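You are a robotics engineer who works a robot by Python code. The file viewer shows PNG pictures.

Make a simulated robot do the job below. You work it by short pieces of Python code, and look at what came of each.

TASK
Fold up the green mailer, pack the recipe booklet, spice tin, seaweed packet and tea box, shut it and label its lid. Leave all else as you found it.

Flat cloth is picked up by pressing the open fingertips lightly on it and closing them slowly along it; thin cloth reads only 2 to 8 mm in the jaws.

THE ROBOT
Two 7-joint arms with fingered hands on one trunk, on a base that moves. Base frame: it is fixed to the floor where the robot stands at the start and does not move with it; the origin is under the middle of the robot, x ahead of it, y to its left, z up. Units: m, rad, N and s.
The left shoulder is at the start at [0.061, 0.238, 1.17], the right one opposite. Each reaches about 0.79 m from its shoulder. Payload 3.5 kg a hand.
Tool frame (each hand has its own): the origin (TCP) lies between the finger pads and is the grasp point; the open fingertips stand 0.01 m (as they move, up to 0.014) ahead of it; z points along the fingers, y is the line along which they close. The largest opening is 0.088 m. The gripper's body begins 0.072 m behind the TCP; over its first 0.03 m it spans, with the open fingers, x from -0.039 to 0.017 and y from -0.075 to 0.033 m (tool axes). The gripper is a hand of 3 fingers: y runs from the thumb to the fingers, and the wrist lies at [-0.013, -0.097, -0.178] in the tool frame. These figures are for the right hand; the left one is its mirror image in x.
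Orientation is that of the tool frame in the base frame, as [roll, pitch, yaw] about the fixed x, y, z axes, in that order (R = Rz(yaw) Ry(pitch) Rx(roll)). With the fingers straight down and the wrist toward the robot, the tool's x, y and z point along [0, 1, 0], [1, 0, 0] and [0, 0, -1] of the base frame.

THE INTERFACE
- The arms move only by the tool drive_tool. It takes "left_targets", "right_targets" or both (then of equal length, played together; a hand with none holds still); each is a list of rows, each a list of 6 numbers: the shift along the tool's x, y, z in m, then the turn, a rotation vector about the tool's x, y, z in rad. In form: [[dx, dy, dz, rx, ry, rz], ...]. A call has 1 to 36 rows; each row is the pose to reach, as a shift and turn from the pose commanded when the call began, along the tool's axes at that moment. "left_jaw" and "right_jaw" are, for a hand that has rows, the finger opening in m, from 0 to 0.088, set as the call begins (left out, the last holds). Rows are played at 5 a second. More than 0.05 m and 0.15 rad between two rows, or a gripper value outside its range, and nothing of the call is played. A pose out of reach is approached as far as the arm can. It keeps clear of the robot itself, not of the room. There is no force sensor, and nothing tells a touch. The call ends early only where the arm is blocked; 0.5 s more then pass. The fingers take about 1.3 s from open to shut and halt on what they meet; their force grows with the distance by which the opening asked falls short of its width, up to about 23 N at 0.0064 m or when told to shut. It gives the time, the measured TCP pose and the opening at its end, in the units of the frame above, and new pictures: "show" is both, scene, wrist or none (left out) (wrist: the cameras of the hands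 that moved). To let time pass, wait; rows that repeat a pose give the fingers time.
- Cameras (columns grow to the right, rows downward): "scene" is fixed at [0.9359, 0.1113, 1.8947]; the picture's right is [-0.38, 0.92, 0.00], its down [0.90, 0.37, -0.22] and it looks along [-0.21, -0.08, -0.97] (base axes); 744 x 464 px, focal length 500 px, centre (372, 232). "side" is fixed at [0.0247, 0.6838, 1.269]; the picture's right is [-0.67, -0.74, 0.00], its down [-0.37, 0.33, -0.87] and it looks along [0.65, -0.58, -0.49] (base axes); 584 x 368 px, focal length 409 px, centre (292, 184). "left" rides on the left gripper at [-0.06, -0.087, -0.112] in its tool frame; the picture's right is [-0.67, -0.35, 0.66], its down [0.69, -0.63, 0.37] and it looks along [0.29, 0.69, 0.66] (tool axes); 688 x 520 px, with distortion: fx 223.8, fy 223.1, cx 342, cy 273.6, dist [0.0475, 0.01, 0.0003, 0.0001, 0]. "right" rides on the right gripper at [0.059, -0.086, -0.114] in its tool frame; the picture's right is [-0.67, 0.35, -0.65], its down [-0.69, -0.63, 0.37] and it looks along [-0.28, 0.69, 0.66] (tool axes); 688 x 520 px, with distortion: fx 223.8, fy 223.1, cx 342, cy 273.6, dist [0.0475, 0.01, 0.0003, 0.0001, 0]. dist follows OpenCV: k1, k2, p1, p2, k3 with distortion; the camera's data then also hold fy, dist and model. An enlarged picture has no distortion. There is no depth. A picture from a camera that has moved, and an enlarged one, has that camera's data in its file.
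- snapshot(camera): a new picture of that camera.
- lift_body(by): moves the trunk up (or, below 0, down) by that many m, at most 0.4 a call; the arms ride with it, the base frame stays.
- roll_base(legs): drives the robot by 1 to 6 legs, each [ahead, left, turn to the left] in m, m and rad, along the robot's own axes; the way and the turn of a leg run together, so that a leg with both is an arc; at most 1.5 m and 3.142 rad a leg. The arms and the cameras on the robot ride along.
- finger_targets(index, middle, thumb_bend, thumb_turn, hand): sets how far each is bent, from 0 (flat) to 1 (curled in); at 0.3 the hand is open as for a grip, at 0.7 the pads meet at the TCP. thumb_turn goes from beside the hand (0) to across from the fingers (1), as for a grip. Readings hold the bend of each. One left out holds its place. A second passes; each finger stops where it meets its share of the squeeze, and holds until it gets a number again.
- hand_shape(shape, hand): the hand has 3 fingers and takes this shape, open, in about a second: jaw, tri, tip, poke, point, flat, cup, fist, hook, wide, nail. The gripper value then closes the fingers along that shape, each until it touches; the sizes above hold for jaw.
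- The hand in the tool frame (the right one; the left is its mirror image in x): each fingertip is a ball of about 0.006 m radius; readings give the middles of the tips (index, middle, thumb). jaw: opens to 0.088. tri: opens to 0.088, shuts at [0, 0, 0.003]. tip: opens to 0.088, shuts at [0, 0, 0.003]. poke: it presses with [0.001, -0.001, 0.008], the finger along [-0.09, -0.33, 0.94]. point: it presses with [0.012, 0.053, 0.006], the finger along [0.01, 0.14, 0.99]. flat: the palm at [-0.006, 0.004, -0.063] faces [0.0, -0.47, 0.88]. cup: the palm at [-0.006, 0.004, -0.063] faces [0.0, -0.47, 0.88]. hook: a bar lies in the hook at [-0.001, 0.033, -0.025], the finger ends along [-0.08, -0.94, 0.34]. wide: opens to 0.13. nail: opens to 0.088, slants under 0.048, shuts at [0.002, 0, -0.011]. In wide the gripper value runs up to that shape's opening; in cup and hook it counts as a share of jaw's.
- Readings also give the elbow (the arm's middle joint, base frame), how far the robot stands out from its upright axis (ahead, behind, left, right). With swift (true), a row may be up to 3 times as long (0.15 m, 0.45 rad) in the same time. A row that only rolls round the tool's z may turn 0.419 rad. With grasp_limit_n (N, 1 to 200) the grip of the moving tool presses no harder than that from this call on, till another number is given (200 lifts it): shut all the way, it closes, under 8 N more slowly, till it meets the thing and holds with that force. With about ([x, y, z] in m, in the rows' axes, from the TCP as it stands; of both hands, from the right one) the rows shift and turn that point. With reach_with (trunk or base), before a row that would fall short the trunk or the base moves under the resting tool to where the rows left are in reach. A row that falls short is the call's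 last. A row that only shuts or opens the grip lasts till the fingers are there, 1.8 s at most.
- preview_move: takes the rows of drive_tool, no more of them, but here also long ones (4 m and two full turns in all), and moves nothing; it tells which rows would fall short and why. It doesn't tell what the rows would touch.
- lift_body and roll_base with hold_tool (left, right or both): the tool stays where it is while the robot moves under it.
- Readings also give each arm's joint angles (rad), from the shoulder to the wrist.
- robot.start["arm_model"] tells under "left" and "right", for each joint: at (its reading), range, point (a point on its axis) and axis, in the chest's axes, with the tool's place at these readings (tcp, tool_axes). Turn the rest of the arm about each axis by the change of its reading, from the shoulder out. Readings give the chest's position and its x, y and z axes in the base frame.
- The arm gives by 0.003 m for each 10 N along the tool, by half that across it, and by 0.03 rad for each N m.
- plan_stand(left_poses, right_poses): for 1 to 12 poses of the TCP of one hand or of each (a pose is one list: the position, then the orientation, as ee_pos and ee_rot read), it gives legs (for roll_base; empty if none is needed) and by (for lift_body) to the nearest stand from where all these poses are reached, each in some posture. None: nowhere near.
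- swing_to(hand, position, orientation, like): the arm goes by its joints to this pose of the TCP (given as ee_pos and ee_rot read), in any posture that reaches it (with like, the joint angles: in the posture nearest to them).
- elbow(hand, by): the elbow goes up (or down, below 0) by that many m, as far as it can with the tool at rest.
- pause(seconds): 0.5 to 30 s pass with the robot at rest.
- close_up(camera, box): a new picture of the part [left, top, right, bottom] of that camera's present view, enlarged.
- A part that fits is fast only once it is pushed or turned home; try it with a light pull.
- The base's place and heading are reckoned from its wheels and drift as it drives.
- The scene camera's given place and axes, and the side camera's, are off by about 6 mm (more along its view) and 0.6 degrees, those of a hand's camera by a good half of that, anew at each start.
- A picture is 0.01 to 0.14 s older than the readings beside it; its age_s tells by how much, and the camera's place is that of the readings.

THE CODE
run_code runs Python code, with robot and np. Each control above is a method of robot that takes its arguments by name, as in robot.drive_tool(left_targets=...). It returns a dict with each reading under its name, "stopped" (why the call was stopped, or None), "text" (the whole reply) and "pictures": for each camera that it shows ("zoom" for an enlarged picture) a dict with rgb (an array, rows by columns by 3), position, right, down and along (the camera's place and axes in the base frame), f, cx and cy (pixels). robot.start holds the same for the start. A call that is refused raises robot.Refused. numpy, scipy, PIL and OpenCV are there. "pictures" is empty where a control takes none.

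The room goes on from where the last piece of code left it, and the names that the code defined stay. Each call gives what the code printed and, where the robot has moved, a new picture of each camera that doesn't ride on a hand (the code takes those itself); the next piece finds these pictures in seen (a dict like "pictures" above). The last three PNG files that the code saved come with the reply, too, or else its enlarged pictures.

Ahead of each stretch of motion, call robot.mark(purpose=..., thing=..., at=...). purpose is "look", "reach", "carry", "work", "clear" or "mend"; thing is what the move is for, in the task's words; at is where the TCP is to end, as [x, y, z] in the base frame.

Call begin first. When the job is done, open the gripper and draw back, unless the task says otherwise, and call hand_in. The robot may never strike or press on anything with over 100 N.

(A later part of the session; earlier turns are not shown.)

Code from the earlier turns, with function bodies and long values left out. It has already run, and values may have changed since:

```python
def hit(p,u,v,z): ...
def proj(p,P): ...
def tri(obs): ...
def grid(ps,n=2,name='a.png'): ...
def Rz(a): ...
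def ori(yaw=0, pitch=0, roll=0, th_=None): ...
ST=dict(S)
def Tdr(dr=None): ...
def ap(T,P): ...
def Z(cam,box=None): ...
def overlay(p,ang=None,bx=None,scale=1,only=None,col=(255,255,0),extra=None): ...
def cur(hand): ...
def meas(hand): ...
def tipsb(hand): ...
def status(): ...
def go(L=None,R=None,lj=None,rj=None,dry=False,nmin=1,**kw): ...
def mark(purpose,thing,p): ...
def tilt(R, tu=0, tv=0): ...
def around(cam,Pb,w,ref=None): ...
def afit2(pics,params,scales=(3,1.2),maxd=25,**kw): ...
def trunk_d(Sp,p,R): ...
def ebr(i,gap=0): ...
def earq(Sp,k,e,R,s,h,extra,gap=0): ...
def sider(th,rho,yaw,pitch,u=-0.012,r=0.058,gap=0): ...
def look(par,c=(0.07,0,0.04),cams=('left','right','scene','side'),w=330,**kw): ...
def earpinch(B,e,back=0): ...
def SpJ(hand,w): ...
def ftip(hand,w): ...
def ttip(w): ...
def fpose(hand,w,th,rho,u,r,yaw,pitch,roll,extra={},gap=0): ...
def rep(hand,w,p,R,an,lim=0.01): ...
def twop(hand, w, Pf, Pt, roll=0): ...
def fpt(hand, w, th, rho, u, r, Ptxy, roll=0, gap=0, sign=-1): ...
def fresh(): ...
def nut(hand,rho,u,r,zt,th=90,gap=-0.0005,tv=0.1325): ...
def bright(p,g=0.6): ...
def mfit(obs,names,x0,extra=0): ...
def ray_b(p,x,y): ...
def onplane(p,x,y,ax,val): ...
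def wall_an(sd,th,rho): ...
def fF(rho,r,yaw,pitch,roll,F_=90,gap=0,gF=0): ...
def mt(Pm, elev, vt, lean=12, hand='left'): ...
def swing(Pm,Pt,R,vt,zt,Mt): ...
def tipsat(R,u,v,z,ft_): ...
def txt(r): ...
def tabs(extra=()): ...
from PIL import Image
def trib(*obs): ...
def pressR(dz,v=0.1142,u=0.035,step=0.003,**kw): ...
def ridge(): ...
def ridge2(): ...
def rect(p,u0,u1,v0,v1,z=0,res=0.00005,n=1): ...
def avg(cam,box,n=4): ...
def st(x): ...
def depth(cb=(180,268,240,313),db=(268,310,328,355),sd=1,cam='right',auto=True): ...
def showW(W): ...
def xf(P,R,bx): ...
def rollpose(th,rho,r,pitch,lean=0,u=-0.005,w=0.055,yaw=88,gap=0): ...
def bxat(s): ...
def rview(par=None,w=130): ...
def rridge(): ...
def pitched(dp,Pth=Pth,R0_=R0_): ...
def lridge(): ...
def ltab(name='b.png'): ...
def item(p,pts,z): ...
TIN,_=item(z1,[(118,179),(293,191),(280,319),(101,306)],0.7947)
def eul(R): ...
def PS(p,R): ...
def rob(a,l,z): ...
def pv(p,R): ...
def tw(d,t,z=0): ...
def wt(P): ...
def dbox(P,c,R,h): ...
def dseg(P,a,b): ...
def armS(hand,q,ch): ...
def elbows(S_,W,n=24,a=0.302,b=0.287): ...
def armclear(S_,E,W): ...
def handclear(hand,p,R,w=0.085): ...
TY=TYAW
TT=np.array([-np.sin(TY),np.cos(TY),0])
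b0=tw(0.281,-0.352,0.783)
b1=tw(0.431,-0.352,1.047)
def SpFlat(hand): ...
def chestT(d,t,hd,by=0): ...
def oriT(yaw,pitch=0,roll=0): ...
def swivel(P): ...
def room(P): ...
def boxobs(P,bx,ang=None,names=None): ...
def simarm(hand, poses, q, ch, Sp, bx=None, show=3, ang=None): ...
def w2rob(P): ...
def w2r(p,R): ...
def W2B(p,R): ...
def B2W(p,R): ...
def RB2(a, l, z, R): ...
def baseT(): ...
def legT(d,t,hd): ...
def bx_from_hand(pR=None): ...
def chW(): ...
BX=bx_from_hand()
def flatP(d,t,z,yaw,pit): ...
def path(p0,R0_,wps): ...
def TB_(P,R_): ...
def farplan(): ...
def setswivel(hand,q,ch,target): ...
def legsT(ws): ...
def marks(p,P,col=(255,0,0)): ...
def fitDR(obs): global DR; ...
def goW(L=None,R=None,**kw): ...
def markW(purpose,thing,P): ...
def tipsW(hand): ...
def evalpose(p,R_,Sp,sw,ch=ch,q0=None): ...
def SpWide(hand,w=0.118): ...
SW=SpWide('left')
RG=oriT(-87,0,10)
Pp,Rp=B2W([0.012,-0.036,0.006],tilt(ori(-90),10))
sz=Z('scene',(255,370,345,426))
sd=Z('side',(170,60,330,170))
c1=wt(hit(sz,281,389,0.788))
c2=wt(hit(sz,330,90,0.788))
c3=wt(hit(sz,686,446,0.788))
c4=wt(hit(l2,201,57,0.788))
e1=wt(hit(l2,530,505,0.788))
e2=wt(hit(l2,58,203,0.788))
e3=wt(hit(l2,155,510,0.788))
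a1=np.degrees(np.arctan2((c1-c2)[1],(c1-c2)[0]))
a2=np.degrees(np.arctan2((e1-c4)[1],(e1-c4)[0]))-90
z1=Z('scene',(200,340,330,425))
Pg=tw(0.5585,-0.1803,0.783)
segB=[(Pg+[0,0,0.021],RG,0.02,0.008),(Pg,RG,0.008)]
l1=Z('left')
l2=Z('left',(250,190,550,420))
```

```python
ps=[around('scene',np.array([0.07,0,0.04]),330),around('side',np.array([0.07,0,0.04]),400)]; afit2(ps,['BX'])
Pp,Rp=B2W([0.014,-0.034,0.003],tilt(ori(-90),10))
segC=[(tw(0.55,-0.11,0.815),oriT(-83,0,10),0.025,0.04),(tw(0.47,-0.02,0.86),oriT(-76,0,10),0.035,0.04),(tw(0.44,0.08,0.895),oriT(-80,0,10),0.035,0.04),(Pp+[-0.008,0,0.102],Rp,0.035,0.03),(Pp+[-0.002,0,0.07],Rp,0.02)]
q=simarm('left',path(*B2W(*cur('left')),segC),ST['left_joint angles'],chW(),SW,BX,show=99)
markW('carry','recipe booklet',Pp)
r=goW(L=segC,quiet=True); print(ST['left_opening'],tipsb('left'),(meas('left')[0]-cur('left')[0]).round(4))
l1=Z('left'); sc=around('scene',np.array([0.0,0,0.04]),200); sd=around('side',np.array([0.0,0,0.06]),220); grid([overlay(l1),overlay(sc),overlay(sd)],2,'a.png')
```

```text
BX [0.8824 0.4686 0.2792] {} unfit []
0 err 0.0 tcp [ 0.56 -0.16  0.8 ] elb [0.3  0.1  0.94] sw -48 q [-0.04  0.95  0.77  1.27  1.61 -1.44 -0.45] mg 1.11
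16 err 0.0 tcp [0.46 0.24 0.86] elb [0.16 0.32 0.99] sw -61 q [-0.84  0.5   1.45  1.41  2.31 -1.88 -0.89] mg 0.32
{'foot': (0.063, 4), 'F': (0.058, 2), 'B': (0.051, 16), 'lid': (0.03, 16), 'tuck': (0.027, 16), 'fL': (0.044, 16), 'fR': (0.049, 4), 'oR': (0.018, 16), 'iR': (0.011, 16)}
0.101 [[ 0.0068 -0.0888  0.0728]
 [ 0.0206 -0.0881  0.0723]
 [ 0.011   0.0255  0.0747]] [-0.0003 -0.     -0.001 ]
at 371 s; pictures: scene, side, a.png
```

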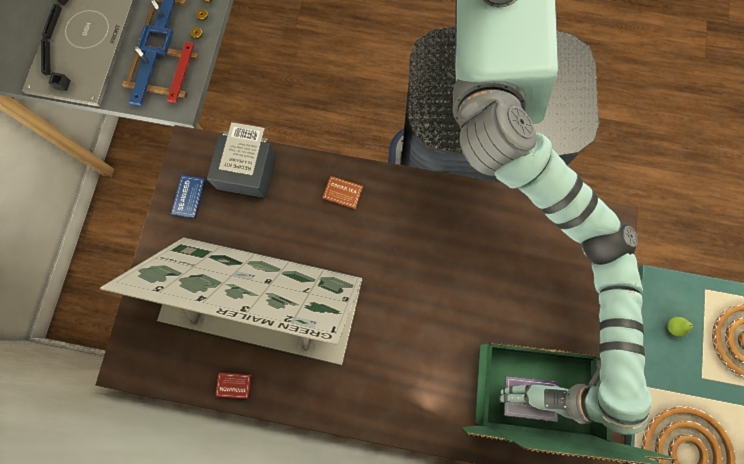

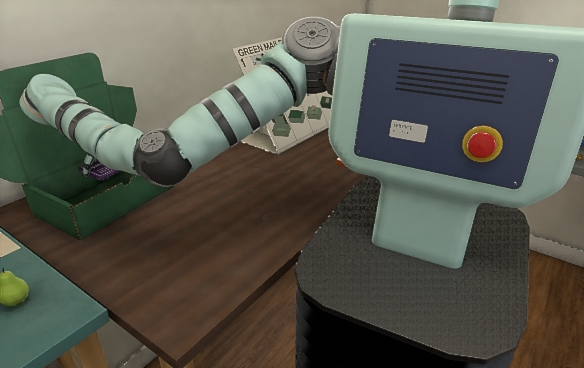

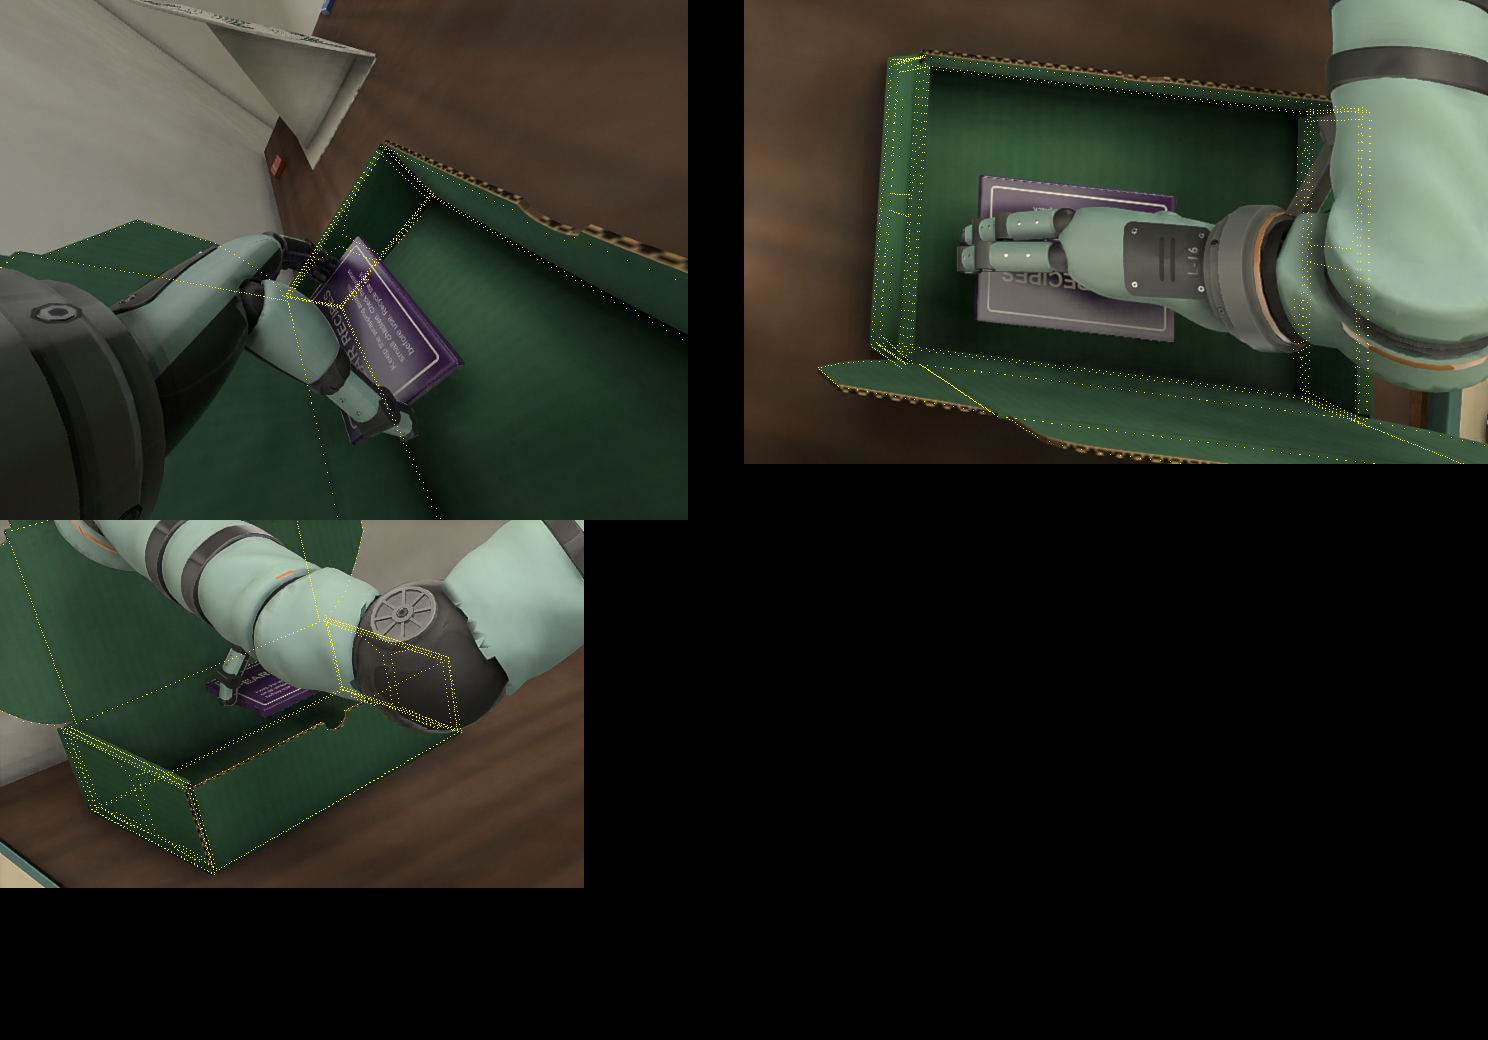

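```python
pp=np.array([0.018,-0.036,0.004]); Rpb=tilt(ori(-90),10)
r=go(L=[(pp+[0,0,0.012],Rpb,0.02),(pp,Rpb,0.006)],quiet=True); print(tipsb('left'),(meas('left')[0]-cur('left')[0]).round(4))
mark('clear','recipe booklet',pp+[0,0,0.1])
r=go(L=[(pp,Rpb,0.006)],lj=0.114,quiet=True); print(ST['left_opening'],tipsb('left'))
l1=Z('left'); sc=around('scene',np.array([0.0,0,0.04]),200); grid([bright(l1,.6),bright(sc,.6)],2,'a.png')
# search for the tin pinch
ch=chW(); res=[]
tT=wt(TIN); print(tT)
for yaw in(-10,-15,-20,-25):
  for roll in(-48,-55,-62):
    R_=oriT(yaw,7,roll); p=tw(0.561,-0.349,0.7885); Sp=SpJ('left',0.068)
    e=evalpose(p,R_,Sp,-50,ch=ch,q0=np.array([0.24,1.0,0.4,0.93,1.6,-0.5,0.5]))
    low=(p+Sp[:,:3]@R_.T)[:,2]-Sp[:,3]-0.7805
    print(yaw,roll,e,'tips z',low[[9,19,29]].round(4),'body',low[30:].min().round(3))
```

```text
[[ 0.0151 -0.0926  0.0066]
 [ 0.0284 -0.0917  0.006 ]
 [ 0.0188  0.0219  0.0084]] [ 0.0015 -0.0011  0.0017]
0.1156 [[ 0.0122 -0.098   0.0072]
 [ 0.027  -0.0997  0.0092]
 [ 0.0175  0.0276  0.0084]]
[ 0.56   -0.3621  0.7947]
-10 -48 (-0.009, 0.001, 1.1, array([ 0.25,  0.88,  0.34,  1.1 ,  0.87, -0.52,  1.17])) tips z [-0.0041  0.009  -0.0018] body 0.035
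-10 -55 (-0.002, 0.009, 1.05, array([ 0.24,  0.86,  0.34,  1.05,  1.08, -0.37,  0.94])) tips z [-0.0039  0.0096 -0.0022] body 0.023
-10 -62 (0.004, 0.015, 0.98, array([ 0.24,  0.84,  0.36,  0.98,  1.54, -0.28,  0.48])) tips z [-0.0038  0.0101 -0.0024] body 0.01
-15 -48 (0.006, 0.016, 1.03, array([ 0.26,  0.9 ,  0.35,  1.03,  1.16, -0.51,  0.84])) tips z [-0.0041  0.009  -0.0018] body 0.035
-15 -55 (0.013, 0.023, 0.97, array([ 0.26,  0.88,  0.35,  0.97,  1.48, -0.41,  0.54])) tips z [-0.0039  0.0096 -0.0022] body 0.023
-15 -62 (0.019, 0.025, 0.89, array([ 0.27,  0.86,  0.36,  0.89,  1.94, -0.4 ,  0.12])) tips z [-0.0038  0.0101 -0.0024] body 0.01
-20 -48 (0.021, 0.031, 0.95, array([ 0.29,  0.92,  0.35,  0.95,  1.45, -0.54,  0.53])) tips z [-0.0041  0.009  -0.0018] body 0.035
-20 -55 (0.028, 0.033, 0.87, array([ 0.3 ,  0.9 ,  0.37,  0.87,  1.78, -0.52,  0.23])) tips z [-0.0039  0.0096 -0.0022] body 0.023
-20 -62 (0.033, 0.031, 0.76, array([ 0.32,  0.9 ,  0.36,  0.76,  2.17, -0.55, -0.08])) tips z [-0.0038  0.0101 -0.0024] body 0.01
-25 -48 (0.025, 0.04, 0.84, array([ 0.33,  0.94,  0.35,  0.84,  1.7 , -0.63,  0.27])) tips z [-0.0041  0.009  -0.0018] body 0.035
-25 -55 (0.031, 0.038, 0.74, array([ 0.36,  0.94,  0.35,  0.74,  2.02, -0.64,  0.02])) tips z [-0.0039  0.0096 -0.0022] body 0.023
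-25 -62 (0.032, 0.039, 0.59, array([ 0.41,  0.94,  0.33,  0.59,  2.35, -0.72, -0.21])) tips z [-0.0038  0.0101 -0.0024] body 0.01
at 374 s; pictures: scene, side, a.png
```

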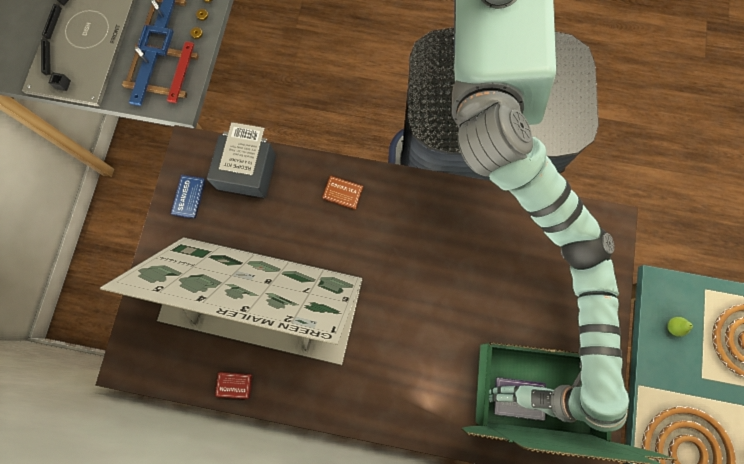

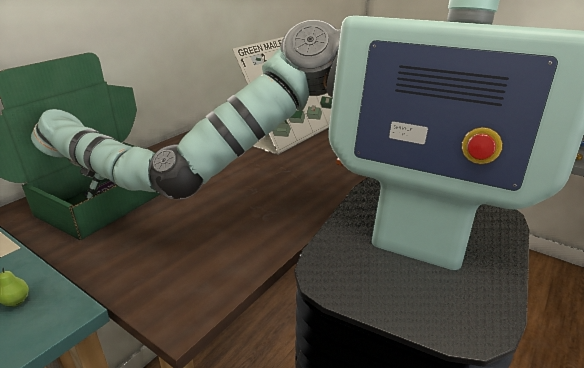

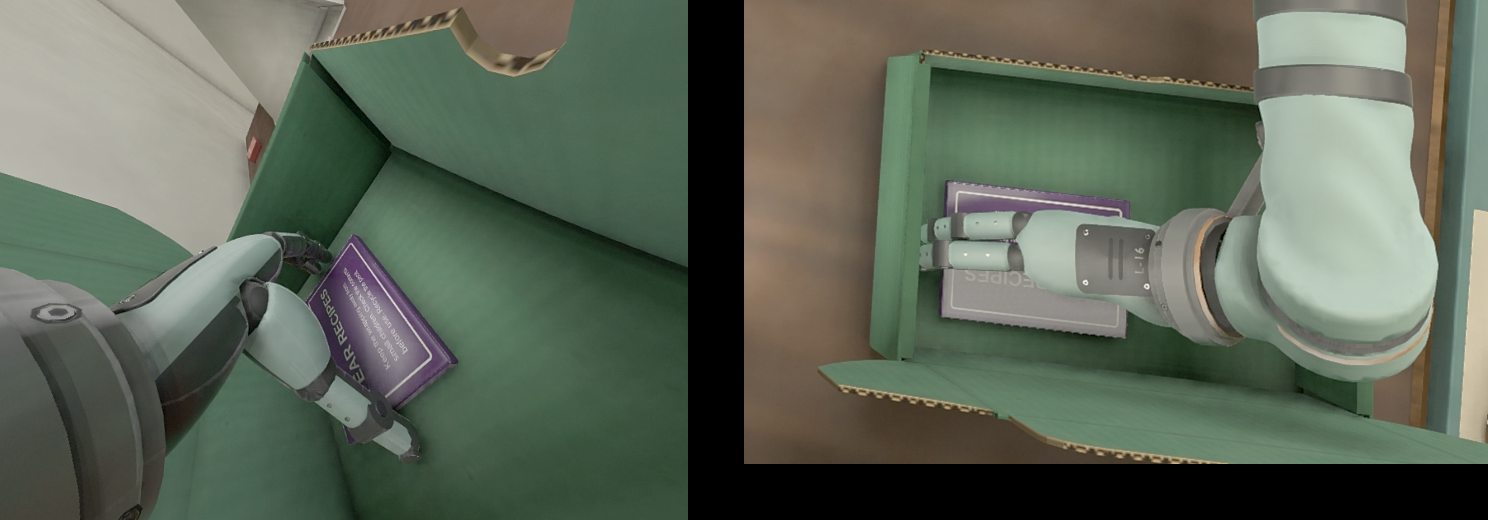

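```python
RT_=oriT(-19,6,-57); PT=tw(0.5605,-0.354,0.7922); ST75=SpJ('left',0.074)
pl0,Rl0=B2W(*cur('left'))
segD=[(pl0+[0,0,0.06],Rl0,0.03),(pl0+[-0.01,0,0.105],oriT(-80,0,6),0.04,0.03),(tw(0.46,0.07,0.895),oriT(-62,3,-8),0.046,0.05),(tw(0.545,-0.12,0.84),oriT(-35,6,-42),0.046,0.05),(tw(0.563,-0.24,0.815),oriT(-22,6,-56),0.04,0.04),(PT+TT*0.05+[0,0,0.012],RT_,0.025)]
segE=[(PT+TT*0.018+[0,0,0.005],RT_,0.012),(PT,RT_,0.008)]
q=np.array(ST['left_joint angles']); p0,R0_=pl0,Rl0
for seg in(segD,segE):
    ps_=path(p0,R0_,seg); q=simarm('left',ps_,q,ch,ST75,BX,show=4); p0,R0_=ps_[-1]
TINc=tw(0.56,-0.3621,0.7876); RTin=Rz(TY+np.radians(7.1))
for p,R_ in path(*segD[-1][:2],segE): d=dbox(p+ST75[:,:3]@R_.T,TINc,RTin,np.array([0.024,0.035,0.0071]))-ST75[:,3]; print(d[:10].min().round(4),d[10:20].min().round(4),d[20:30].min().round(4))
```

```text
0 err 0.0 tcp [0.47 0.24 0.8 ] elb [0.16 0.3  0.95] sw -55 q [-0.7   0.48  1.44  1.33  2.18 -1.87 -0.98] mg 0.45
4 err 0.0 tcp [0.46 0.18 0.89] elb [0.16 0.32 1.  ] sw -64 q [-0.88  0.55  1.41  1.6   2.29 -1.75 -0.46] mg 0.27
8 err 0.0 tcp [0.49 0.01 0.88] elb [0.22 0.27 0.98] sw -63 q [-0.69  0.72  1.18  1.66  2.07 -1.42  0.08] mg 0.47
12 err 0.0 tcp [ 0.55 -0.13  0.84] elb [0.27 0.17 0.93] sw -52 q [-0.26  0.82  0.93  1.31  1.93 -1.13  0.29] mg 0.89
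16 err 0.0 tcp [ 0.56 -0.26  0.81] elb [0.28 0.07 0.9 ] sw -39 q [ 0.1   0.78  0.75  1.12  1.68 -0.81  0.37] mg 1.09
18 err 0.0 tcp [ 0.56 -0.3   0.8 ] elb [0.28 0.04 0.9 ] sw -36 q [ 0.2   0.77  0.68  1.06  1.58 -0.72  0.39] mg 1.02
{'board': (0.059, 18), 'foot': (0.04, 18), 'strut': (0.035, 18), 'tableArm': (0.043, 18), 'F': (0.036, 12), 'B': (0.044, 0), 'lid': (0.009, 9), 'tuck': (0.01, 8), 'fL': (0.037, 0), 'fR': (-0.021, 10), 'oL': (0.066, 0), 'oR': (0.03, 4), 'iL': (0.061, 0), 'iR': (0.027, 1)}
0 err 0.0 tcp [ 0.56 -0.31  0.8 ] elb [0.28 0.03 0.9 ] sw -35 q [ 0.23  0.78  0.67  1.03  1.57 -0.71  0.38] mg 0.99
4 err 0.0 tcp [ 0.56 -0.35  0.79] elb [ 0.28 -0.    0.9 ] sw -31 q [ 0.36  0.78  0.64  0.9   1.55 -0.68  0.3 ] mg 0.86
5 err 0.0 tcp [ 0.56 -0.35  0.79] elb [ 0.28 -0.01  0.9 ] sw -30 q [ 0.38  0.78  0.63  0.87  1.55 -0.68  0.28] mg 0.83
{'board': (0.018, 5), 'foot': (0.034, 5), 'strut': (0.027, 5), 'tableArm': (0.031, 5)}
0.026 0.0172 0.017
0.017 0.0149 0.0156
0.0095 0.0126 0.0144
0.0053 0.0108 0.0134
0.0022 0.0092 0.0126
0.0007 0.0078 0.0118
at 374 s; pictures: none, as the robot has not moved
```

```python
import inspect
from PIL import Image
ps=robot.snapshot(camera='scene')['pictures']['scene']
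pd=robot.snapshot(camera='side')['pictures']['side']
Image.fromarray(ps['rgb']).resize((1488,928),Image.LANCZOS).save('/tmp/a.png')
Image.fromarray(pd['rgb']).resize((1168,736),Image.LANCZOS).save('/tmp/b.png')
print(baseT(), status() if callable(status) else '')
```

```text
left tcp [ 0.0182 -0.036   0.0019] err mm [ 0.2  0.  -2.1] rad [-0.004  0.001 -0.   ] open 0.1156 bend [0.21, 0.21, 0.0, 1.0] 
    tips [[0.0122, -0.098, 0.0072], [0.027, -0.0997, 0.0092], [0.0175, 0.0276, 0.0084]] 
    q [-0.674, 0.478, 1.436, 1.279, 2.152, -1.868, -1.023] elb [-0.287  0.032  0.165]
right tcp [-0.8755 -0.6089  0.1373] err mm [ 0.2 -0.7 -0.4] rad [ 0.001 -0.001 -0.   ] open 0.031 bend [0.57, 0.56, 0.56, 1.0] 
    tips [[-0.8566, -0.6191, 0.1374], [-0.8657, -0.6303, 0.1382], [-0.8908, -0.595, 0.1316]] 
    q [0.424, 1.564, -0.278, 2.257, 1.709, -0.827, 0.26] elb [-1.178 -0.334  0.314]
[ -0.199   0.08  -81.844] None
at 374 s; pictures: a.png, b.png
```

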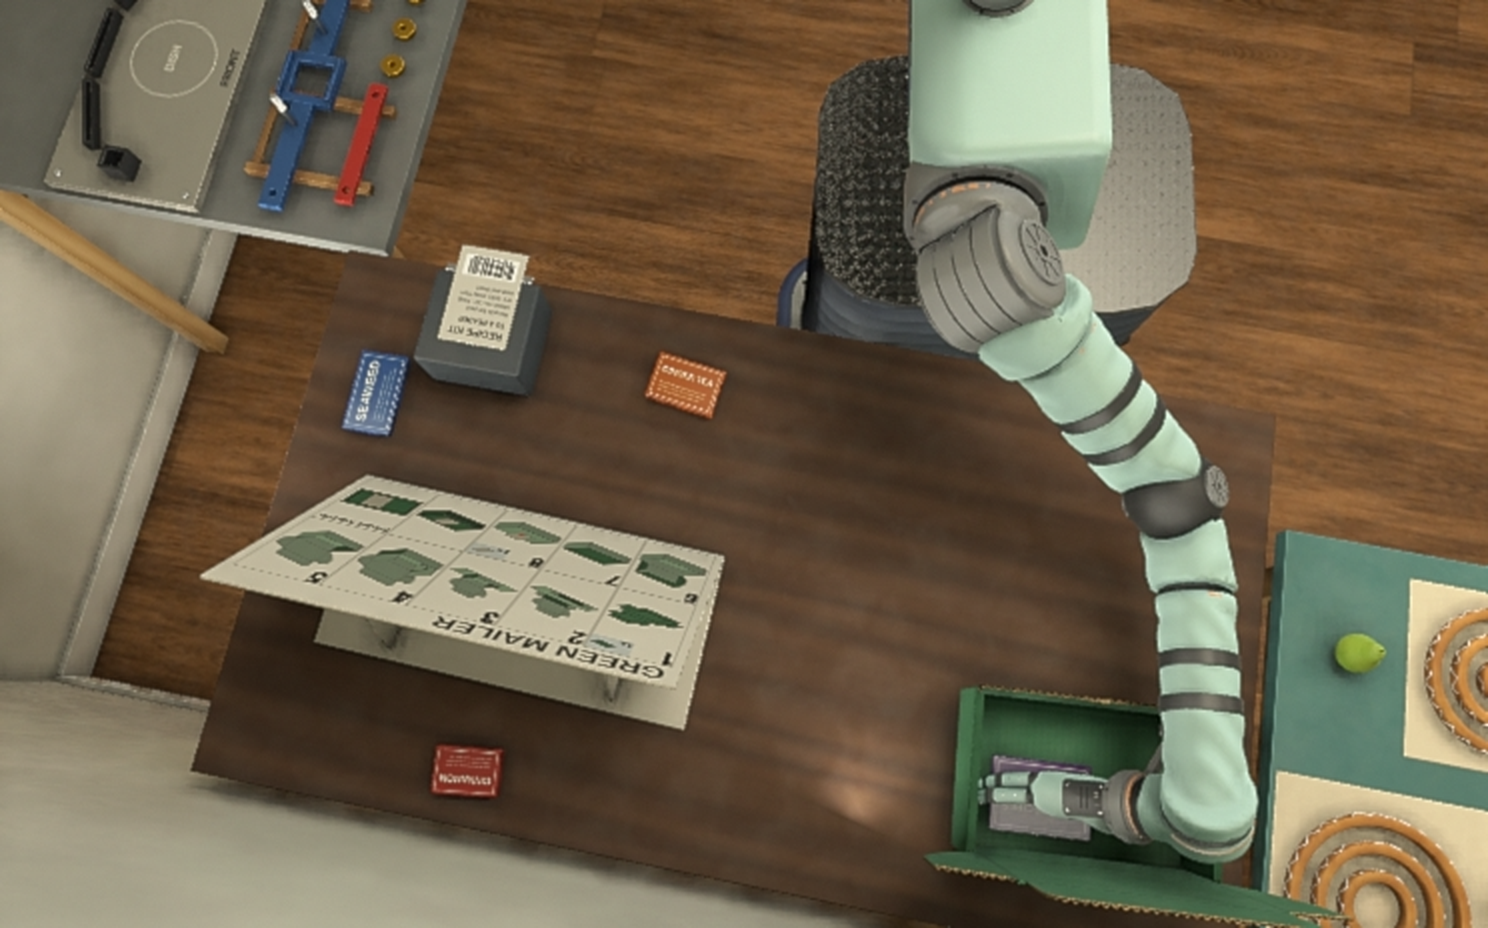

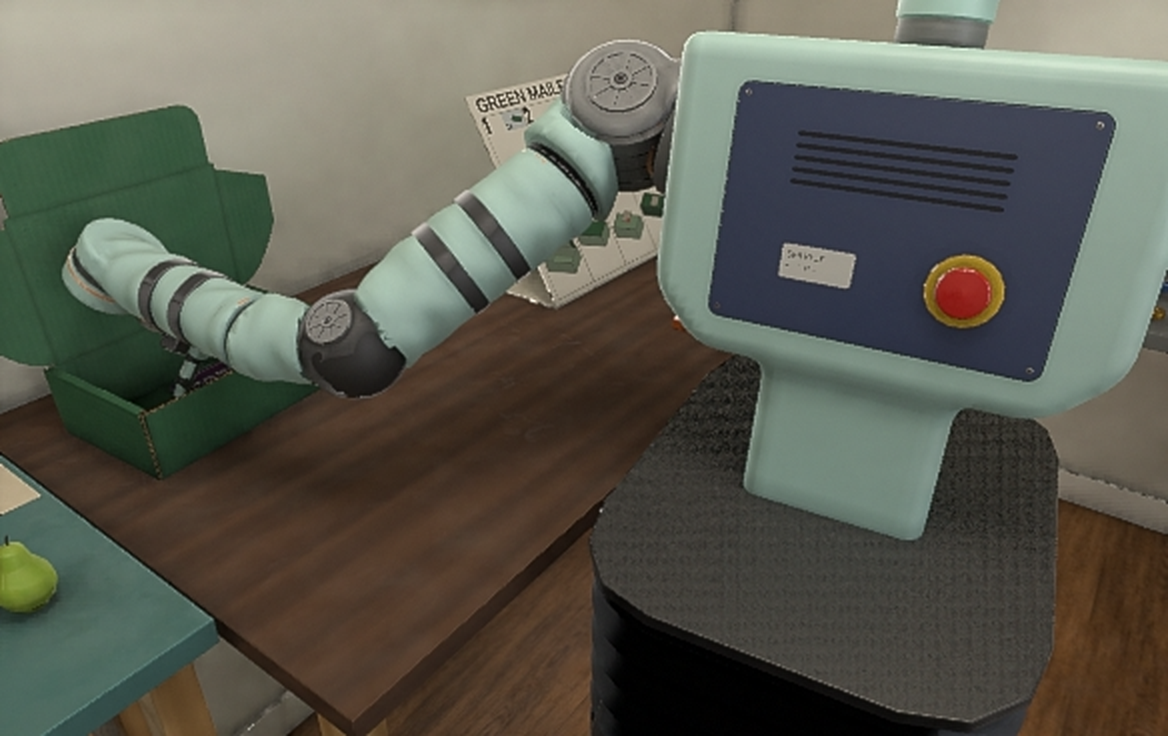

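```python
print(TIN, TY, len(segD), len(segE))
for p,R_ in list(segD)+list(segE): print(wt(p).round(3), (Rz(-TY)@R_)[:,2].round(2),(Rz(-TY)@R_)[:,1].round(2))
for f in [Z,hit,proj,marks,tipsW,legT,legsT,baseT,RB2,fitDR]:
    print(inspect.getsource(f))
pz=Z('scene',[195,355,275,415])
```

```text
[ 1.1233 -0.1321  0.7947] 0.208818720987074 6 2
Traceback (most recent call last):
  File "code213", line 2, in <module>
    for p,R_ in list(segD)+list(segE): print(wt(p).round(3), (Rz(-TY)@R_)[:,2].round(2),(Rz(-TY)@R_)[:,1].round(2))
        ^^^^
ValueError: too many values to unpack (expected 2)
at 374 s; pictures: none, as the robot has not moved
```

```python
for w in list(segD)+list(segE): print(wt(w[0]).round(3), (Rz(-TY)@w[1])[:,2].round(2),(Rz(-TY)@w[1])[:,1].round(2), w[2:])
pz=Z('scene',[195,355,275,415])
```

```text
[0.469 0.241 0.847] [ 0.17  0.01 -0.98] [ 0.07 -1.    0.  ] (0.03,)
[0.459 0.243 0.892] [ 0.1   0.02 -0.99] [ 0.17 -0.98  0.  ] (0.04, 0.03)
[0.46  0.07  0.895] [-0.1  -0.11 -0.99] [ 0.47 -0.88  0.05] (0.046, 0.05)
[ 0.545 -0.12   0.84 ] [-0.32 -0.59 -0.74] [ 0.81 -0.57  0.1 ] (0.046, 0.05)
[ 0.563 -0.24   0.815] [-0.26 -0.79 -0.56] [ 0.92 -0.37  0.1 ] (0.04, 0.04)
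[ 0.56  -0.304  0.804] [-0.22 -0.81 -0.54] [ 0.94 -0.32  0.1 ] (0.025,)
[ 0.56  -0.336  0.797] [-0.22 -0.81 -0.54] [ 0.94 -0.32  0.1 ] (0.012,)
[ 0.56  -0.354  0.792] [-0.22 -0.81 -0.54] [ 0.94 -0.32  0.1 ] (0.008,)
at 374 s; pictures: 919_zoom.png
```

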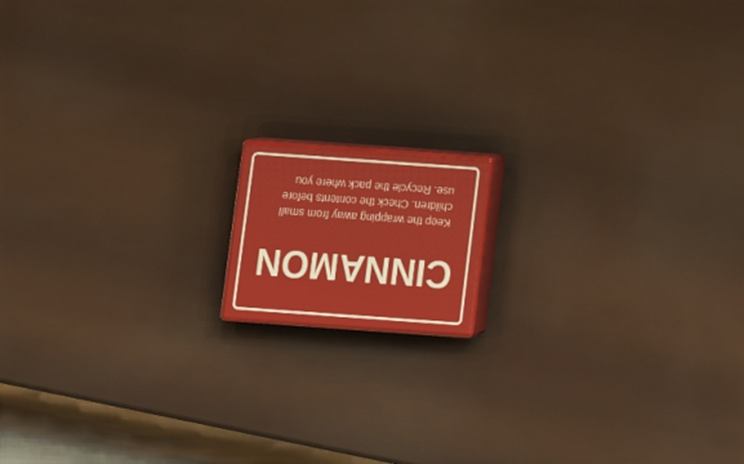

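```python
c,Pc=item(pz,[(243,139),(490,153),(472,337),(220,320)],0.7947); print(wt(c), wt(Pc).round(4))
e=Pc[3]-Pc[0]+Pc[2]-Pc[1]; ya=np.arctan2(e[1],e[0]); e2=Pc[1]-Pc[0]+Pc[2]-Pc[3]; ya2=np.arctan2(e2[1],e2[0])-np.pi/2; TINY=(ya+ya2)/2; print(np.degrees(TINY-TY))
TINC=np.r_[c[:2],0.7877]
def dtin(P): return dbox(P,TINC,Rz(TINY),np.array([0.0239,0.0348,0.007]))
Sp=SpJ('left',0.074); print(Sp.shape); print(Sp.round(3))
```

```text
[ 1.1236 -0.1323  0.7947] len 0.0691 0.0482 dir 109.4 19.6
[ 0.5602 -0.3624  0.7947] [[ 0.541  -0.3996  0.7947]
 [ 0.5318 -0.3315  0.7947]
 [ 0.5798 -0.3247  0.7947]
 [ 0.5884 -0.3936  0.7947]]
7.550284760847031
(40, 4)
[[-0.012 -0.026 -0.08   0.014]
 [-0.011 -0.029 -0.068  0.013]
 [-0.009 -0.032 -0.056  0.011]
 [-0.008 -0.035 -0.044  0.01 ]
 [-0.006 -0.036 -0.034  0.009]
 [-0.005 -0.038 -0.025  0.008]
 [-0.004 -0.04  -0.015  0.008]
 [-0.003 -0.041 -0.01   0.007]
 [-0.001 -0.042 -0.004  0.007]
 [ 0.    -0.043  0.001  0.006]
 [-0.008  0.026 -0.066  0.008]
 [-0.008  0.03  -0.053  0.008]
 [-0.007  0.034 -0.04   0.007]
 [-0.007  0.037 -0.028  0.007]
 [-0.007  0.039 -0.021  0.007]
 [-0.006  0.04  -0.015  0.006]
 [-0.006  0.042 -0.008  0.006]
 [-0.006  0.042 -0.005  0.006]
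 [-0.005  0.042 -0.001  0.006]
 [-0.005  0.042  0.002  0.006]
 [ 0.009  0.026 -0.066  0.008]
 [ 0.009  0.032 -0.053  0.008]
 [ 0.009  0.039 -0.04   0.008]
 [ 0.009  0.045 -0.027  0.008]
 [ 0.009  0.045 -0.021  0.008]
 [ 0.009  0.046 -0.014  0.007]
 [ 0.009  0.046 -0.008  0.007]
 [ 0.009  0.045 -0.004  0.007]
 [ 0.009  0.044 -0.001  0.006]
 [ 0.009  0.043  0.003  0.006]
 [-0.006  0.015 -0.072  0.012]
 [ 0.012  0.015 -0.072  0.012]
 [-0.004 -0.008 -0.085  0.013]
 [ 0.016 -0.008 -0.085  0.013]
 [ 0.006 -0.028 -0.098  0.02 ]
 [ 0.013 -0.047 -0.115  0.034]
 [ 0.013 -0.064 -0.134  0.036]
 [ 0.013 -0.097 -0.178  0.048]
 [-0.06  -0.092 -0.12   0.02 ]
 [-0.035 -0.075 -0.135  0.01 ]]
at 374 s; pictures: none, as the robot has not moved
```

```python
Sp=SpJ('left',0.082)
RT_=oriT(-19,6,-56); PT=tw(0.5595,-0.354,0.7925)
def tipz(PT,RT_,w):
    S=SpJ('left',w); P=PT+S[:,:3]@RT_.T
    return {k:(wt(P[i]).round(4).tolist(),round(float(dtin(P[i:i+1])[0]-S[i,3]),4)) for k,i in(('th',9),('ix',19),('md',29))}, round(float((P[:,2]-S[:,3]).min()-0.7805),4), round(float((dtin(P)-S[:,3]).min()),4)
for w in(0.082,0.06,0.05): print(w,tipz(PT,RT_,w))
p0,R0w=B2W(*cur('left')); q0=np.array(ST['left_joints']) if 'left_joints' in ST else None
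print([k for k in ST.keys()])
```

```text
0.082 ({'th': ([0.515, -0.3397, 0.7869], 0.0118), 'ix': ([0.6011, -0.3731, 0.8003], 0.0102), 'md': ([0.6054, -0.3671, 0.7883], 0.0143)}, 0.0002, 0.0042)
0.06 ({'th': ([0.525, -0.3436, 0.7878], 0.0024), 'ix': ([0.5909, -0.3698, 0.799], 0.001), 'md': ([0.5951, -0.3636, 0.7872], 0.0045)}, 0.0007, -0.0018)
0.05 ({'th': ([0.5295, -0.3453, 0.7882], -0.0019), 'ix': ([0.5863, -0.3683, 0.7985], -0.0021), 'md': ([0.5904, -0.3619, 0.7867], 0.0)}, 0.0002, -0.0047)
['stopped', 'text', 'clock', 'left_ee_pos', 'left_ee_rot', 'left_opening', 'left_shape', 'left_bend', 'left_fingertips', 'left_joint angles', 'left_elbow', 'right_ee_pos', 'right_ee_rot', 'right_opening', 'right_shape', 'right_bend', 'right_fingertips', 'right_joint angles', 'right_elbow', 'trunk travel left (down, up)', 'robot x, y, heading', 'stands out', 'chest position', 'chest axes', 'pictures', 'arm_model', "left joints allow a turn about the tool's z of", "right joints allow a turn about the tool's z of", 'taken']
at 374 s; pictures: none, as the robot has not moved
```

```python
q0=np.array(ST['left_joint angles']); ch=chW()
zT=RT_[:,2].copy(); zT[2]=0; zT/=np.linalg.norm(zT)
segD=[(tw(0.469,0.241,0.847),R0w,0.03),
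      (tw(0.459,0.238,0.895),oriT(-80,0,0)@np.eye(3) if False else segD[1][1],0.04,0.03),
      (tw(0.43,0.08,0.895),oriT(-55,0,-8),0.046,0.06),
      (tw(0.47,-0.08,0.85),oriT(-30,4,-35),0.046,0.06),
      (tw(0.545,-0.21,0.82),oriT(-20,6,-52),0.04,0.05),
      (PT-0.05*zT+[0,0,0.013],RT_,0.025)]
segE=[(PT-0.018*zT+[0,0,0.005],RT_,0.012),(PT,RT_,0.008)]
pp=path(p0,R0w,segD); print(len(pp)); q1=simarm('left',pp,q0,ch,Sp,bx=BX,show=2)
pe=path(*pp[-1],segE); q2=simarm('left',pe,q1,ch,Sp,bx=BX,show=2)
```

```text
20
0 err 0.0 tcp [0.47 0.24 0.8 ] elb [0.16 0.3  0.96] sw -55 q [-0.71  0.48  1.44  1.33  2.18 -1.88 -0.97] mg 0.45
2 err 0.0 tcp [0.46 0.24 0.87] elb [0.16 0.32 0.99] sw -60 q [-0.83  0.52  1.46  1.42  2.31 -1.89 -0.8 ] mg 0.32
4 err 0.0 tcp [0.45 0.18 0.9 ] elb [0.15 0.33 1.01] sw -65 q [-0.9   0.51  1.41  1.67  2.26 -1.72 -0.4 ] mg 0.25
6 err 0.0 tcp [0.44 0.09 0.89] elb [0.16 0.32 1.  ] sw -68 q [-0.88  0.54  1.3   1.89  2.07 -1.51  0.03] mg 0.27
8 err 0.0 tcp [0.45 0.02 0.88] elb [0.19 0.3  0.98] sw -66 q [-0.77  0.6   1.18  1.91  1.91 -1.35  0.33] mg 0.38
10 err 0.0 tcp [ 0.46 -0.05  0.86] elb [0.21 0.26 0.94] sw -60 q [-0.6   0.63  1.06  1.85  1.74 -1.2   0.56] mg 0.56
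12 err 0.0 tcp [ 0.5  -0.12  0.84] elb [0.23 0.2  0.91] sw -52 q [-0.37  0.65  0.95  1.7   1.6  -1.07  0.65] mg 0.78
14 err 0.0001 tcp [ 0.53 -0.19  0.82] elb [0.25 0.14 0.89] sw -42 q [-0.12  0.68  0.88  1.46  1.54 -0.95  0.59] mg 1.03
16 err 0.0001 tcp [ 0.55 -0.24  0.82] elb [0.26 0.09 0.88] sw -36 q [ 0.05  0.71  0.84  1.27  1.51 -0.88  0.51] mg 1.11
18 err 0.0001 tcp [ 0.57 -0.29  0.81] elb [0.27 0.04 0.89] sw -30 q [ 0.22  0.75  0.79  1.07  1.51 -0.83  0.41] mg 1.04
19 err 0.0001 tcp [ 0.57 -0.31  0.81] elb [0.27 0.02 0.9 ] sw -28 q [ 0.28  0.76  0.78  0.99  1.52 -0.82  0.35] mg 0.95
{'board': (0.05, 19), 'foot': (0.03, 14), 'strut': (0.038, 15), 'tableArm': (0.048, 19), 'F': (0.036, 13), 'B': (0.044, 0), 'lid': (0.021, 0), 'tuck': (0.021, 1), 'fL': (0.037, 0), 'fR': (0.048, 11), 'oL': (0.066, 0), 'oR': (0.03, 1), 'iL': (0.061, 0), 'iR': (0.023, 0)}
0 err 0.0 tcp [ 0.57 -0.31  0.8 ] elb [0.27 0.01 0.9 ] sw -27 q [ 0.31  0.75  0.77  0.97  1.5  -0.8   0.35] mg 0.94
2 err 0.0 tcp [ 0.56 -0.33  0.8 ] elb [ 0.27 -0.    0.9 ] sw -25 q [ 0.35  0.75  0.74  0.94  1.47 -0.77  0.34] mg 0.9
4 err 0.0002 tcp [ 0.56 -0.35  0.79] elb [ 0.27 -0.01  0.9 ] sw -24 q [ 0.39  0.74  0.73  0.91  1.45 -0.75  0.32] mg 0.87
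5 err 0.0002 tcp [ 0.56 -0.35  0.79] elb [ 0.27 -0.02  0.9 ] sw -24 q [ 0.41  0.74  0.72  0.89  1.44 -0.74  0.32] mg 0.86
{'board': (0.013, 5), 'foot': (0.034, 5), 'strut': (0.025, 5), 'tableArm': (0.035, 5)}
at 374 s; pictures: none, as the robot has not moved
```

```python
for sw in(-15,-24,-35,-45,-60,-75):
    q=setswivel('left',q2,ch,sw); A_=armS('left',q,ch); A_[-1,3]=0.056; o=room(A_[:,:3]); d=o['board']-A_[:,3]; i=d.argmin()
    print(sw,q.round(2),'board',d.min().round(3),i,wt(A_[i,:3]).round(3),'strut',(o['strut']-A_[:,3]).min().round(3),'elb',wt(A_[7,:3]).round(3),'wr',wt(A_[-1,:3]).round(3))
print(wt(b0),wt(b1))
```

```text
-15 [ 0.45  0.7   0.83  0.9   1.36 -0.81  0.3 ] board 0.007 10 [ 0.386 -0.101  0.882] strut 0.025 elb [ 0.263 -0.028  0.893] wr [ 0.51  -0.173  0.871]
-24 [ 0.41  0.74  0.72  0.89  1.44 -0.74  0.32] board 0.013 10 [ 0.39  -0.095  0.884] strut 0.025 elb [ 0.27  -0.017  0.898] wr [ 0.51  -0.173  0.871]
-35 [ 0.36  0.8   0.57  0.89  1.55 -0.64  0.33] board 0.02 10 [ 0.395 -0.088  0.889] strut 0.025 elb [ 0.281 -0.004  0.906] wr [ 0.51  -0.173  0.871]
-45 [ 0.32  0.87  0.43  0.89  1.66 -0.55  0.32] board 0.025 10 [ 0.4   -0.083  0.894] strut 0.025 elb [0.291 0.007 0.917] wr [ 0.51  -0.173  0.871]
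-60 [ 0.28  0.97  0.22  0.88  1.89 -0.42  0.26] board 0.03 10 [ 0.407 -0.078  0.903] strut 0.025 elb [0.305 0.018 0.935] wr [ 0.51  -0.173  0.871]
-75 [ 0.27  1.08 -0.01  0.88  2.23 -0.3   0.09] board 0.032 10 [ 0.414 -0.075  0.914] strut 0.025 elb [0.318 0.023 0.957] wr [ 0.51  -0.173  0.871]
[ 0.281 -0.352  0.783] [ 0.431 -0.352  1.047]
at 374 s; pictures: none, as the robot has not moved
```

```python
markW('clear','recipe booklet',segD[0][0])
r=goW(L=[(segD[0][0],segD[0][1],0.03)],quiet=True)
markW('reach','spice tin',PT)
r=goW(L=segD[1:],lj=0.082,show='wrist')
print(tipsW('left'), ST['left_fingertips'], wt(ap(np.linalg.inv(Tdr()),np.array(ST['left_elbow']))).round(3), ST['chest position'])
ph=Z('left'); Image.fromarray(bright(ph,0.8)).resize((1376,1040),Image.LANCZOS).save('/tmp/h.png')
```

```text
18 rows; clock 378.8
left tcp [ 0.0795 -0.5894  0.0263] err mm [-3.  -0.9  3.7] rad [-0.007 -0.011  0.011] open 0.0786 bend [0.33, 0.38, 0.35, 0.98] 
    tips [[0.1193, -0.6125, 0.0338], [0.1181, -0.604, 0.0204], [0.0361, -0.5728, 0.0201]] 
    q [0.265, 0.756, 0.773, 1.018, 1.504, -0.789, 0.374] elb [-0.194 -0.24   0.111]
right tcp [-0.8771 -0.6082  0.1383] err mm [-1.3  0.   0.6] rad [-0.001 -0.004  0.002] open 0.031 bend [0.57, 0.56, 0.56, 1.0] 
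    tips [[-0.8582, -0.6183, 0.1385], [-0.8672, -0.6295, 0.1393], [-0.8924, -0.5943, 0.1326]] 
    q [0.422, 1.564, -0.278, 2.258, 1.707, -0.827, 0.262] elb [-1.18  -0.333  0.313]
[[ 0.6109 -0.3271  0.8166]
 [ 0.609  -0.3187  0.8032]
 [ 0.5251 -0.2933  0.8029]] [[-0.0051, 0.0462, 0.004], [0.0096, 0.0403, 0.005], [0.0, -0.0468, 0.0014]] [0.273 0.023 0.894] [0.2935, 0.1138, 1.1065]
at 379 s; pictures: scene, side, h.png
```

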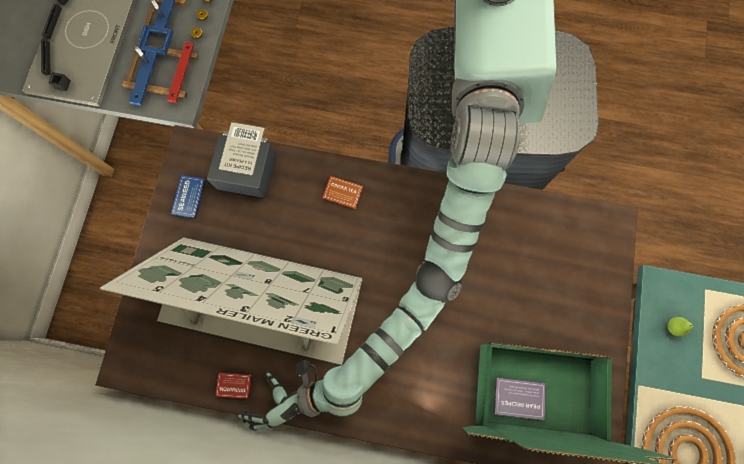

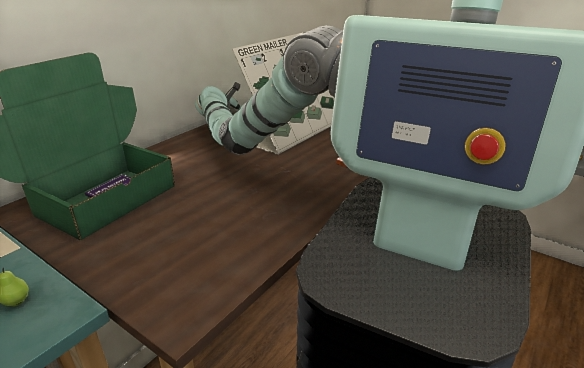

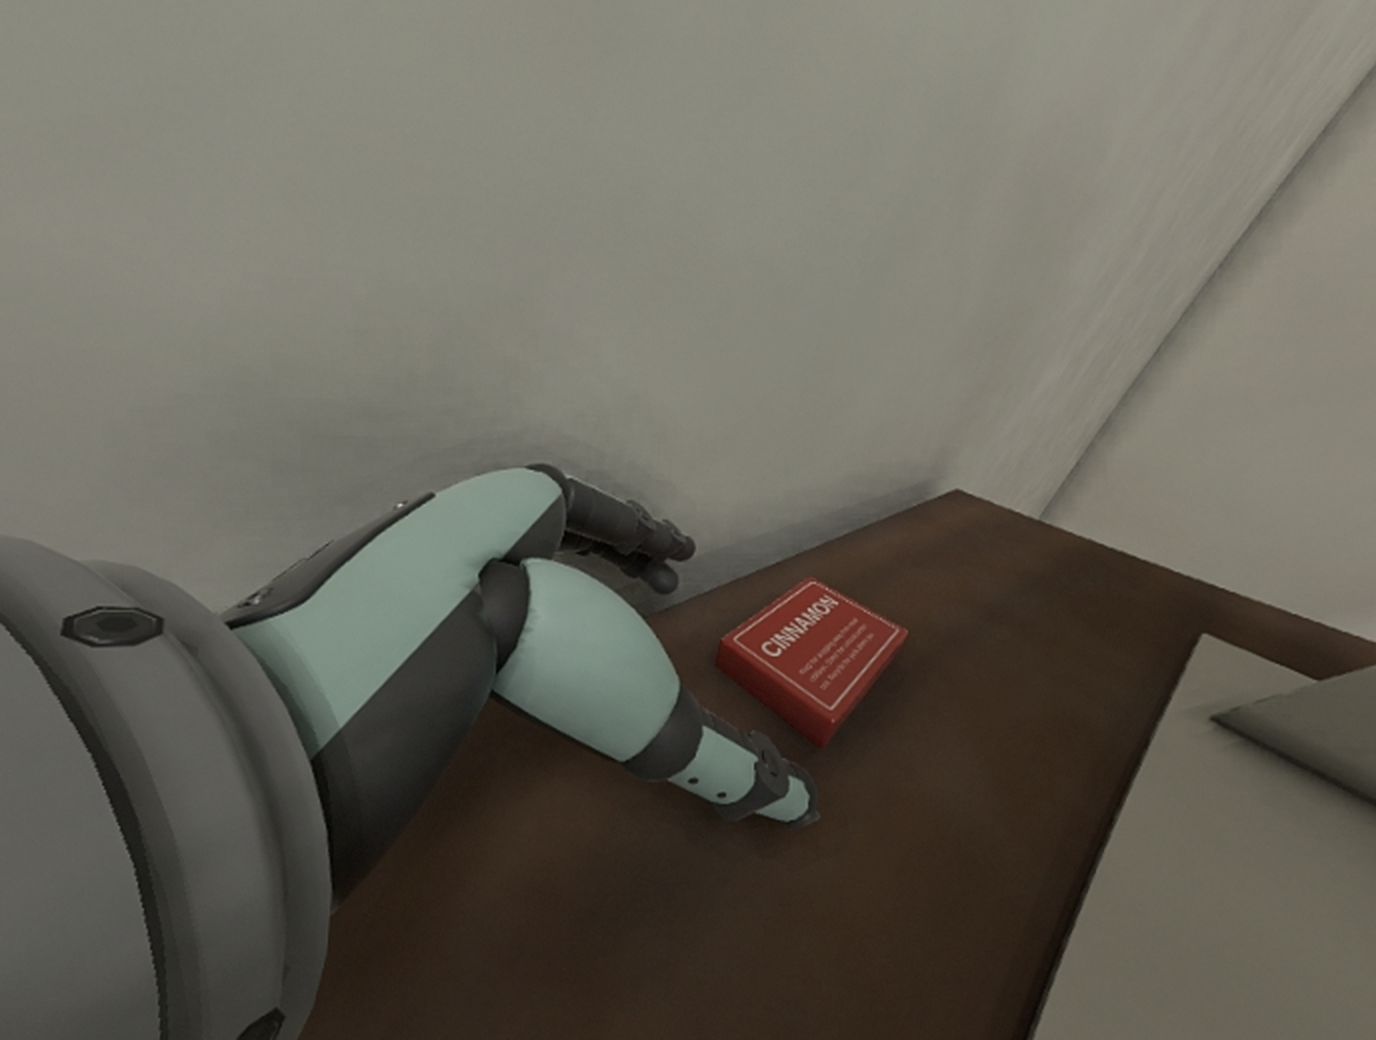

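```python
r=robot.snapshot(camera='left'); print(r['text'][:1200])
pz2=Z('scene',[200,345,380,464]); 
ph2=Z('left',[200,190,420,350])
psc=Z('scene')
for x,y in[(32,338),(60,342),(100,348)]: print(wt(hit(psc,x,y,0.0)).round(3), wt(hit(psc,x,y+7,0.08)).round(3))
pz3=Z('scene',[0,290,160,400])
```

```text
taken
[ 0.632 -1.346  0.   ] [ 0.647 -1.284  0.08 ]
[ 0.626 -1.238  0.   ] [ 0.641 -1.181  0.08 ]
[ 0.619 -1.084  0.   ] [ 0.634 -1.034  0.08 ]
at 379 s; pictures: 925_zoom.png, 926_zoom.png, 928_zoom.png
```

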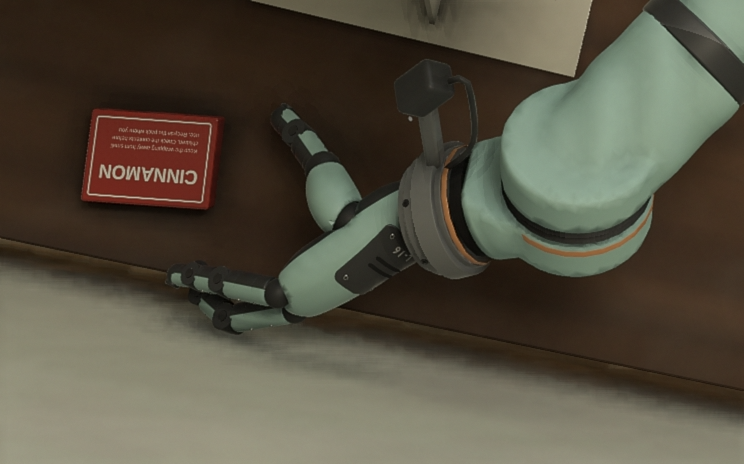

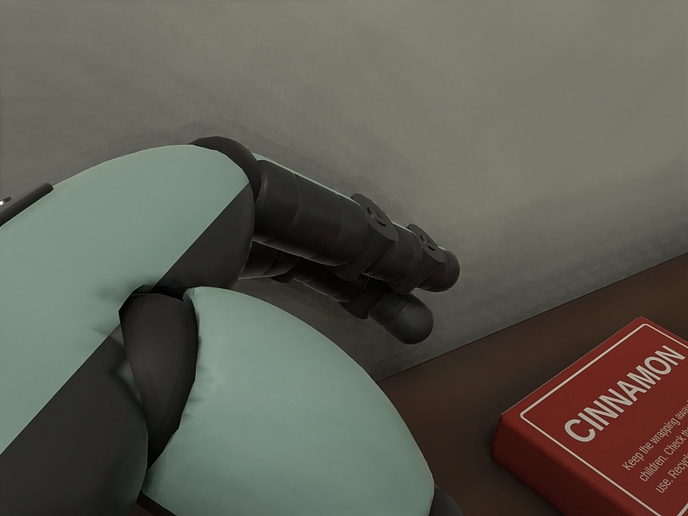

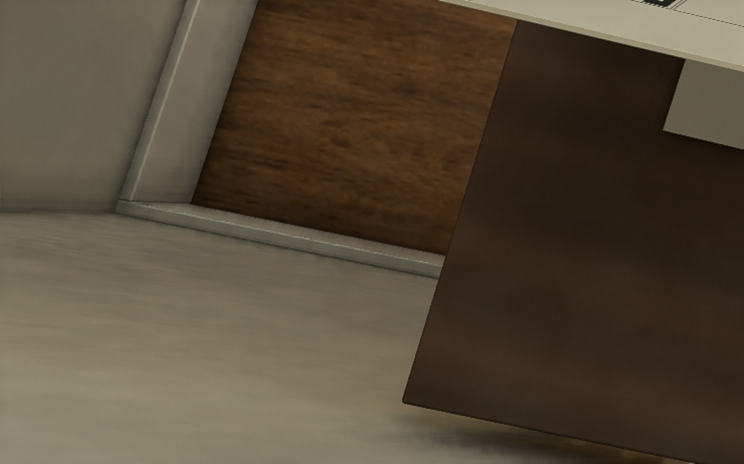

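```python
print(wt(hit(pz2,232,335,0.822)).round(4), wt(hit(pz3,193,203,0)).round(3), wt(hit(pz3,445,254,0)).round(3))
for z in(0.08,0.1,0.12): print(z,wt(hit(pz3,133,201,z)).round(3),wt(hit(pz3,440,278,z)).round(3),wt(hit(pz3,118,212,z)).round(3))
pm,Rm=B2W(*meas('left')); pc,Rc=B2W(*cur('left'))
P=pc+Sp[:,:3]@Rc.T; print('model max depth at cmd',(wt(P)[:,0]+Sp[:,3]).max())
# tin in hand camera
Pt=np.array([[*p_[:2],0.7947] for p_ in Pc]); print(proj(ph,Pt)*2)
im=marks(ph,np.vstack([Pt,Pt-[0,0,0.0142]])); Image.fromarray(im[250:420,320:490]).resize((850,850),Image.LANCZOS).save('/tmp/h.png')
```

```text
[ 0.6346 -0.2911  0.822 ] [ 0.623 -1.295  0.   ] [ 0.623 -1.061  0.   ]
0.08 [ 0.622 -1.295  0.08 ] [ 0.634 -1.018  0.08 ] [ 0.634 -1.304  0.08 ]
0.1 [ 0.62  -1.281  0.1  ] [ 0.632 -1.008  0.1  ] [ 0.631 -1.291  0.1  ]
0.12 [ 0.618 -1.268  0.12 ] [ 0.63  -0.998  0.12 ] [ 0.629 -1.277  0.12 ]
model max depth at cmd 0.6325652094953798
[[911.7081 629.3706]
 [842.5426 719.8124]
 [724.7764 636.8155]
 [812.2844 574.9914]]
at 379 s; pictures: h.png
```

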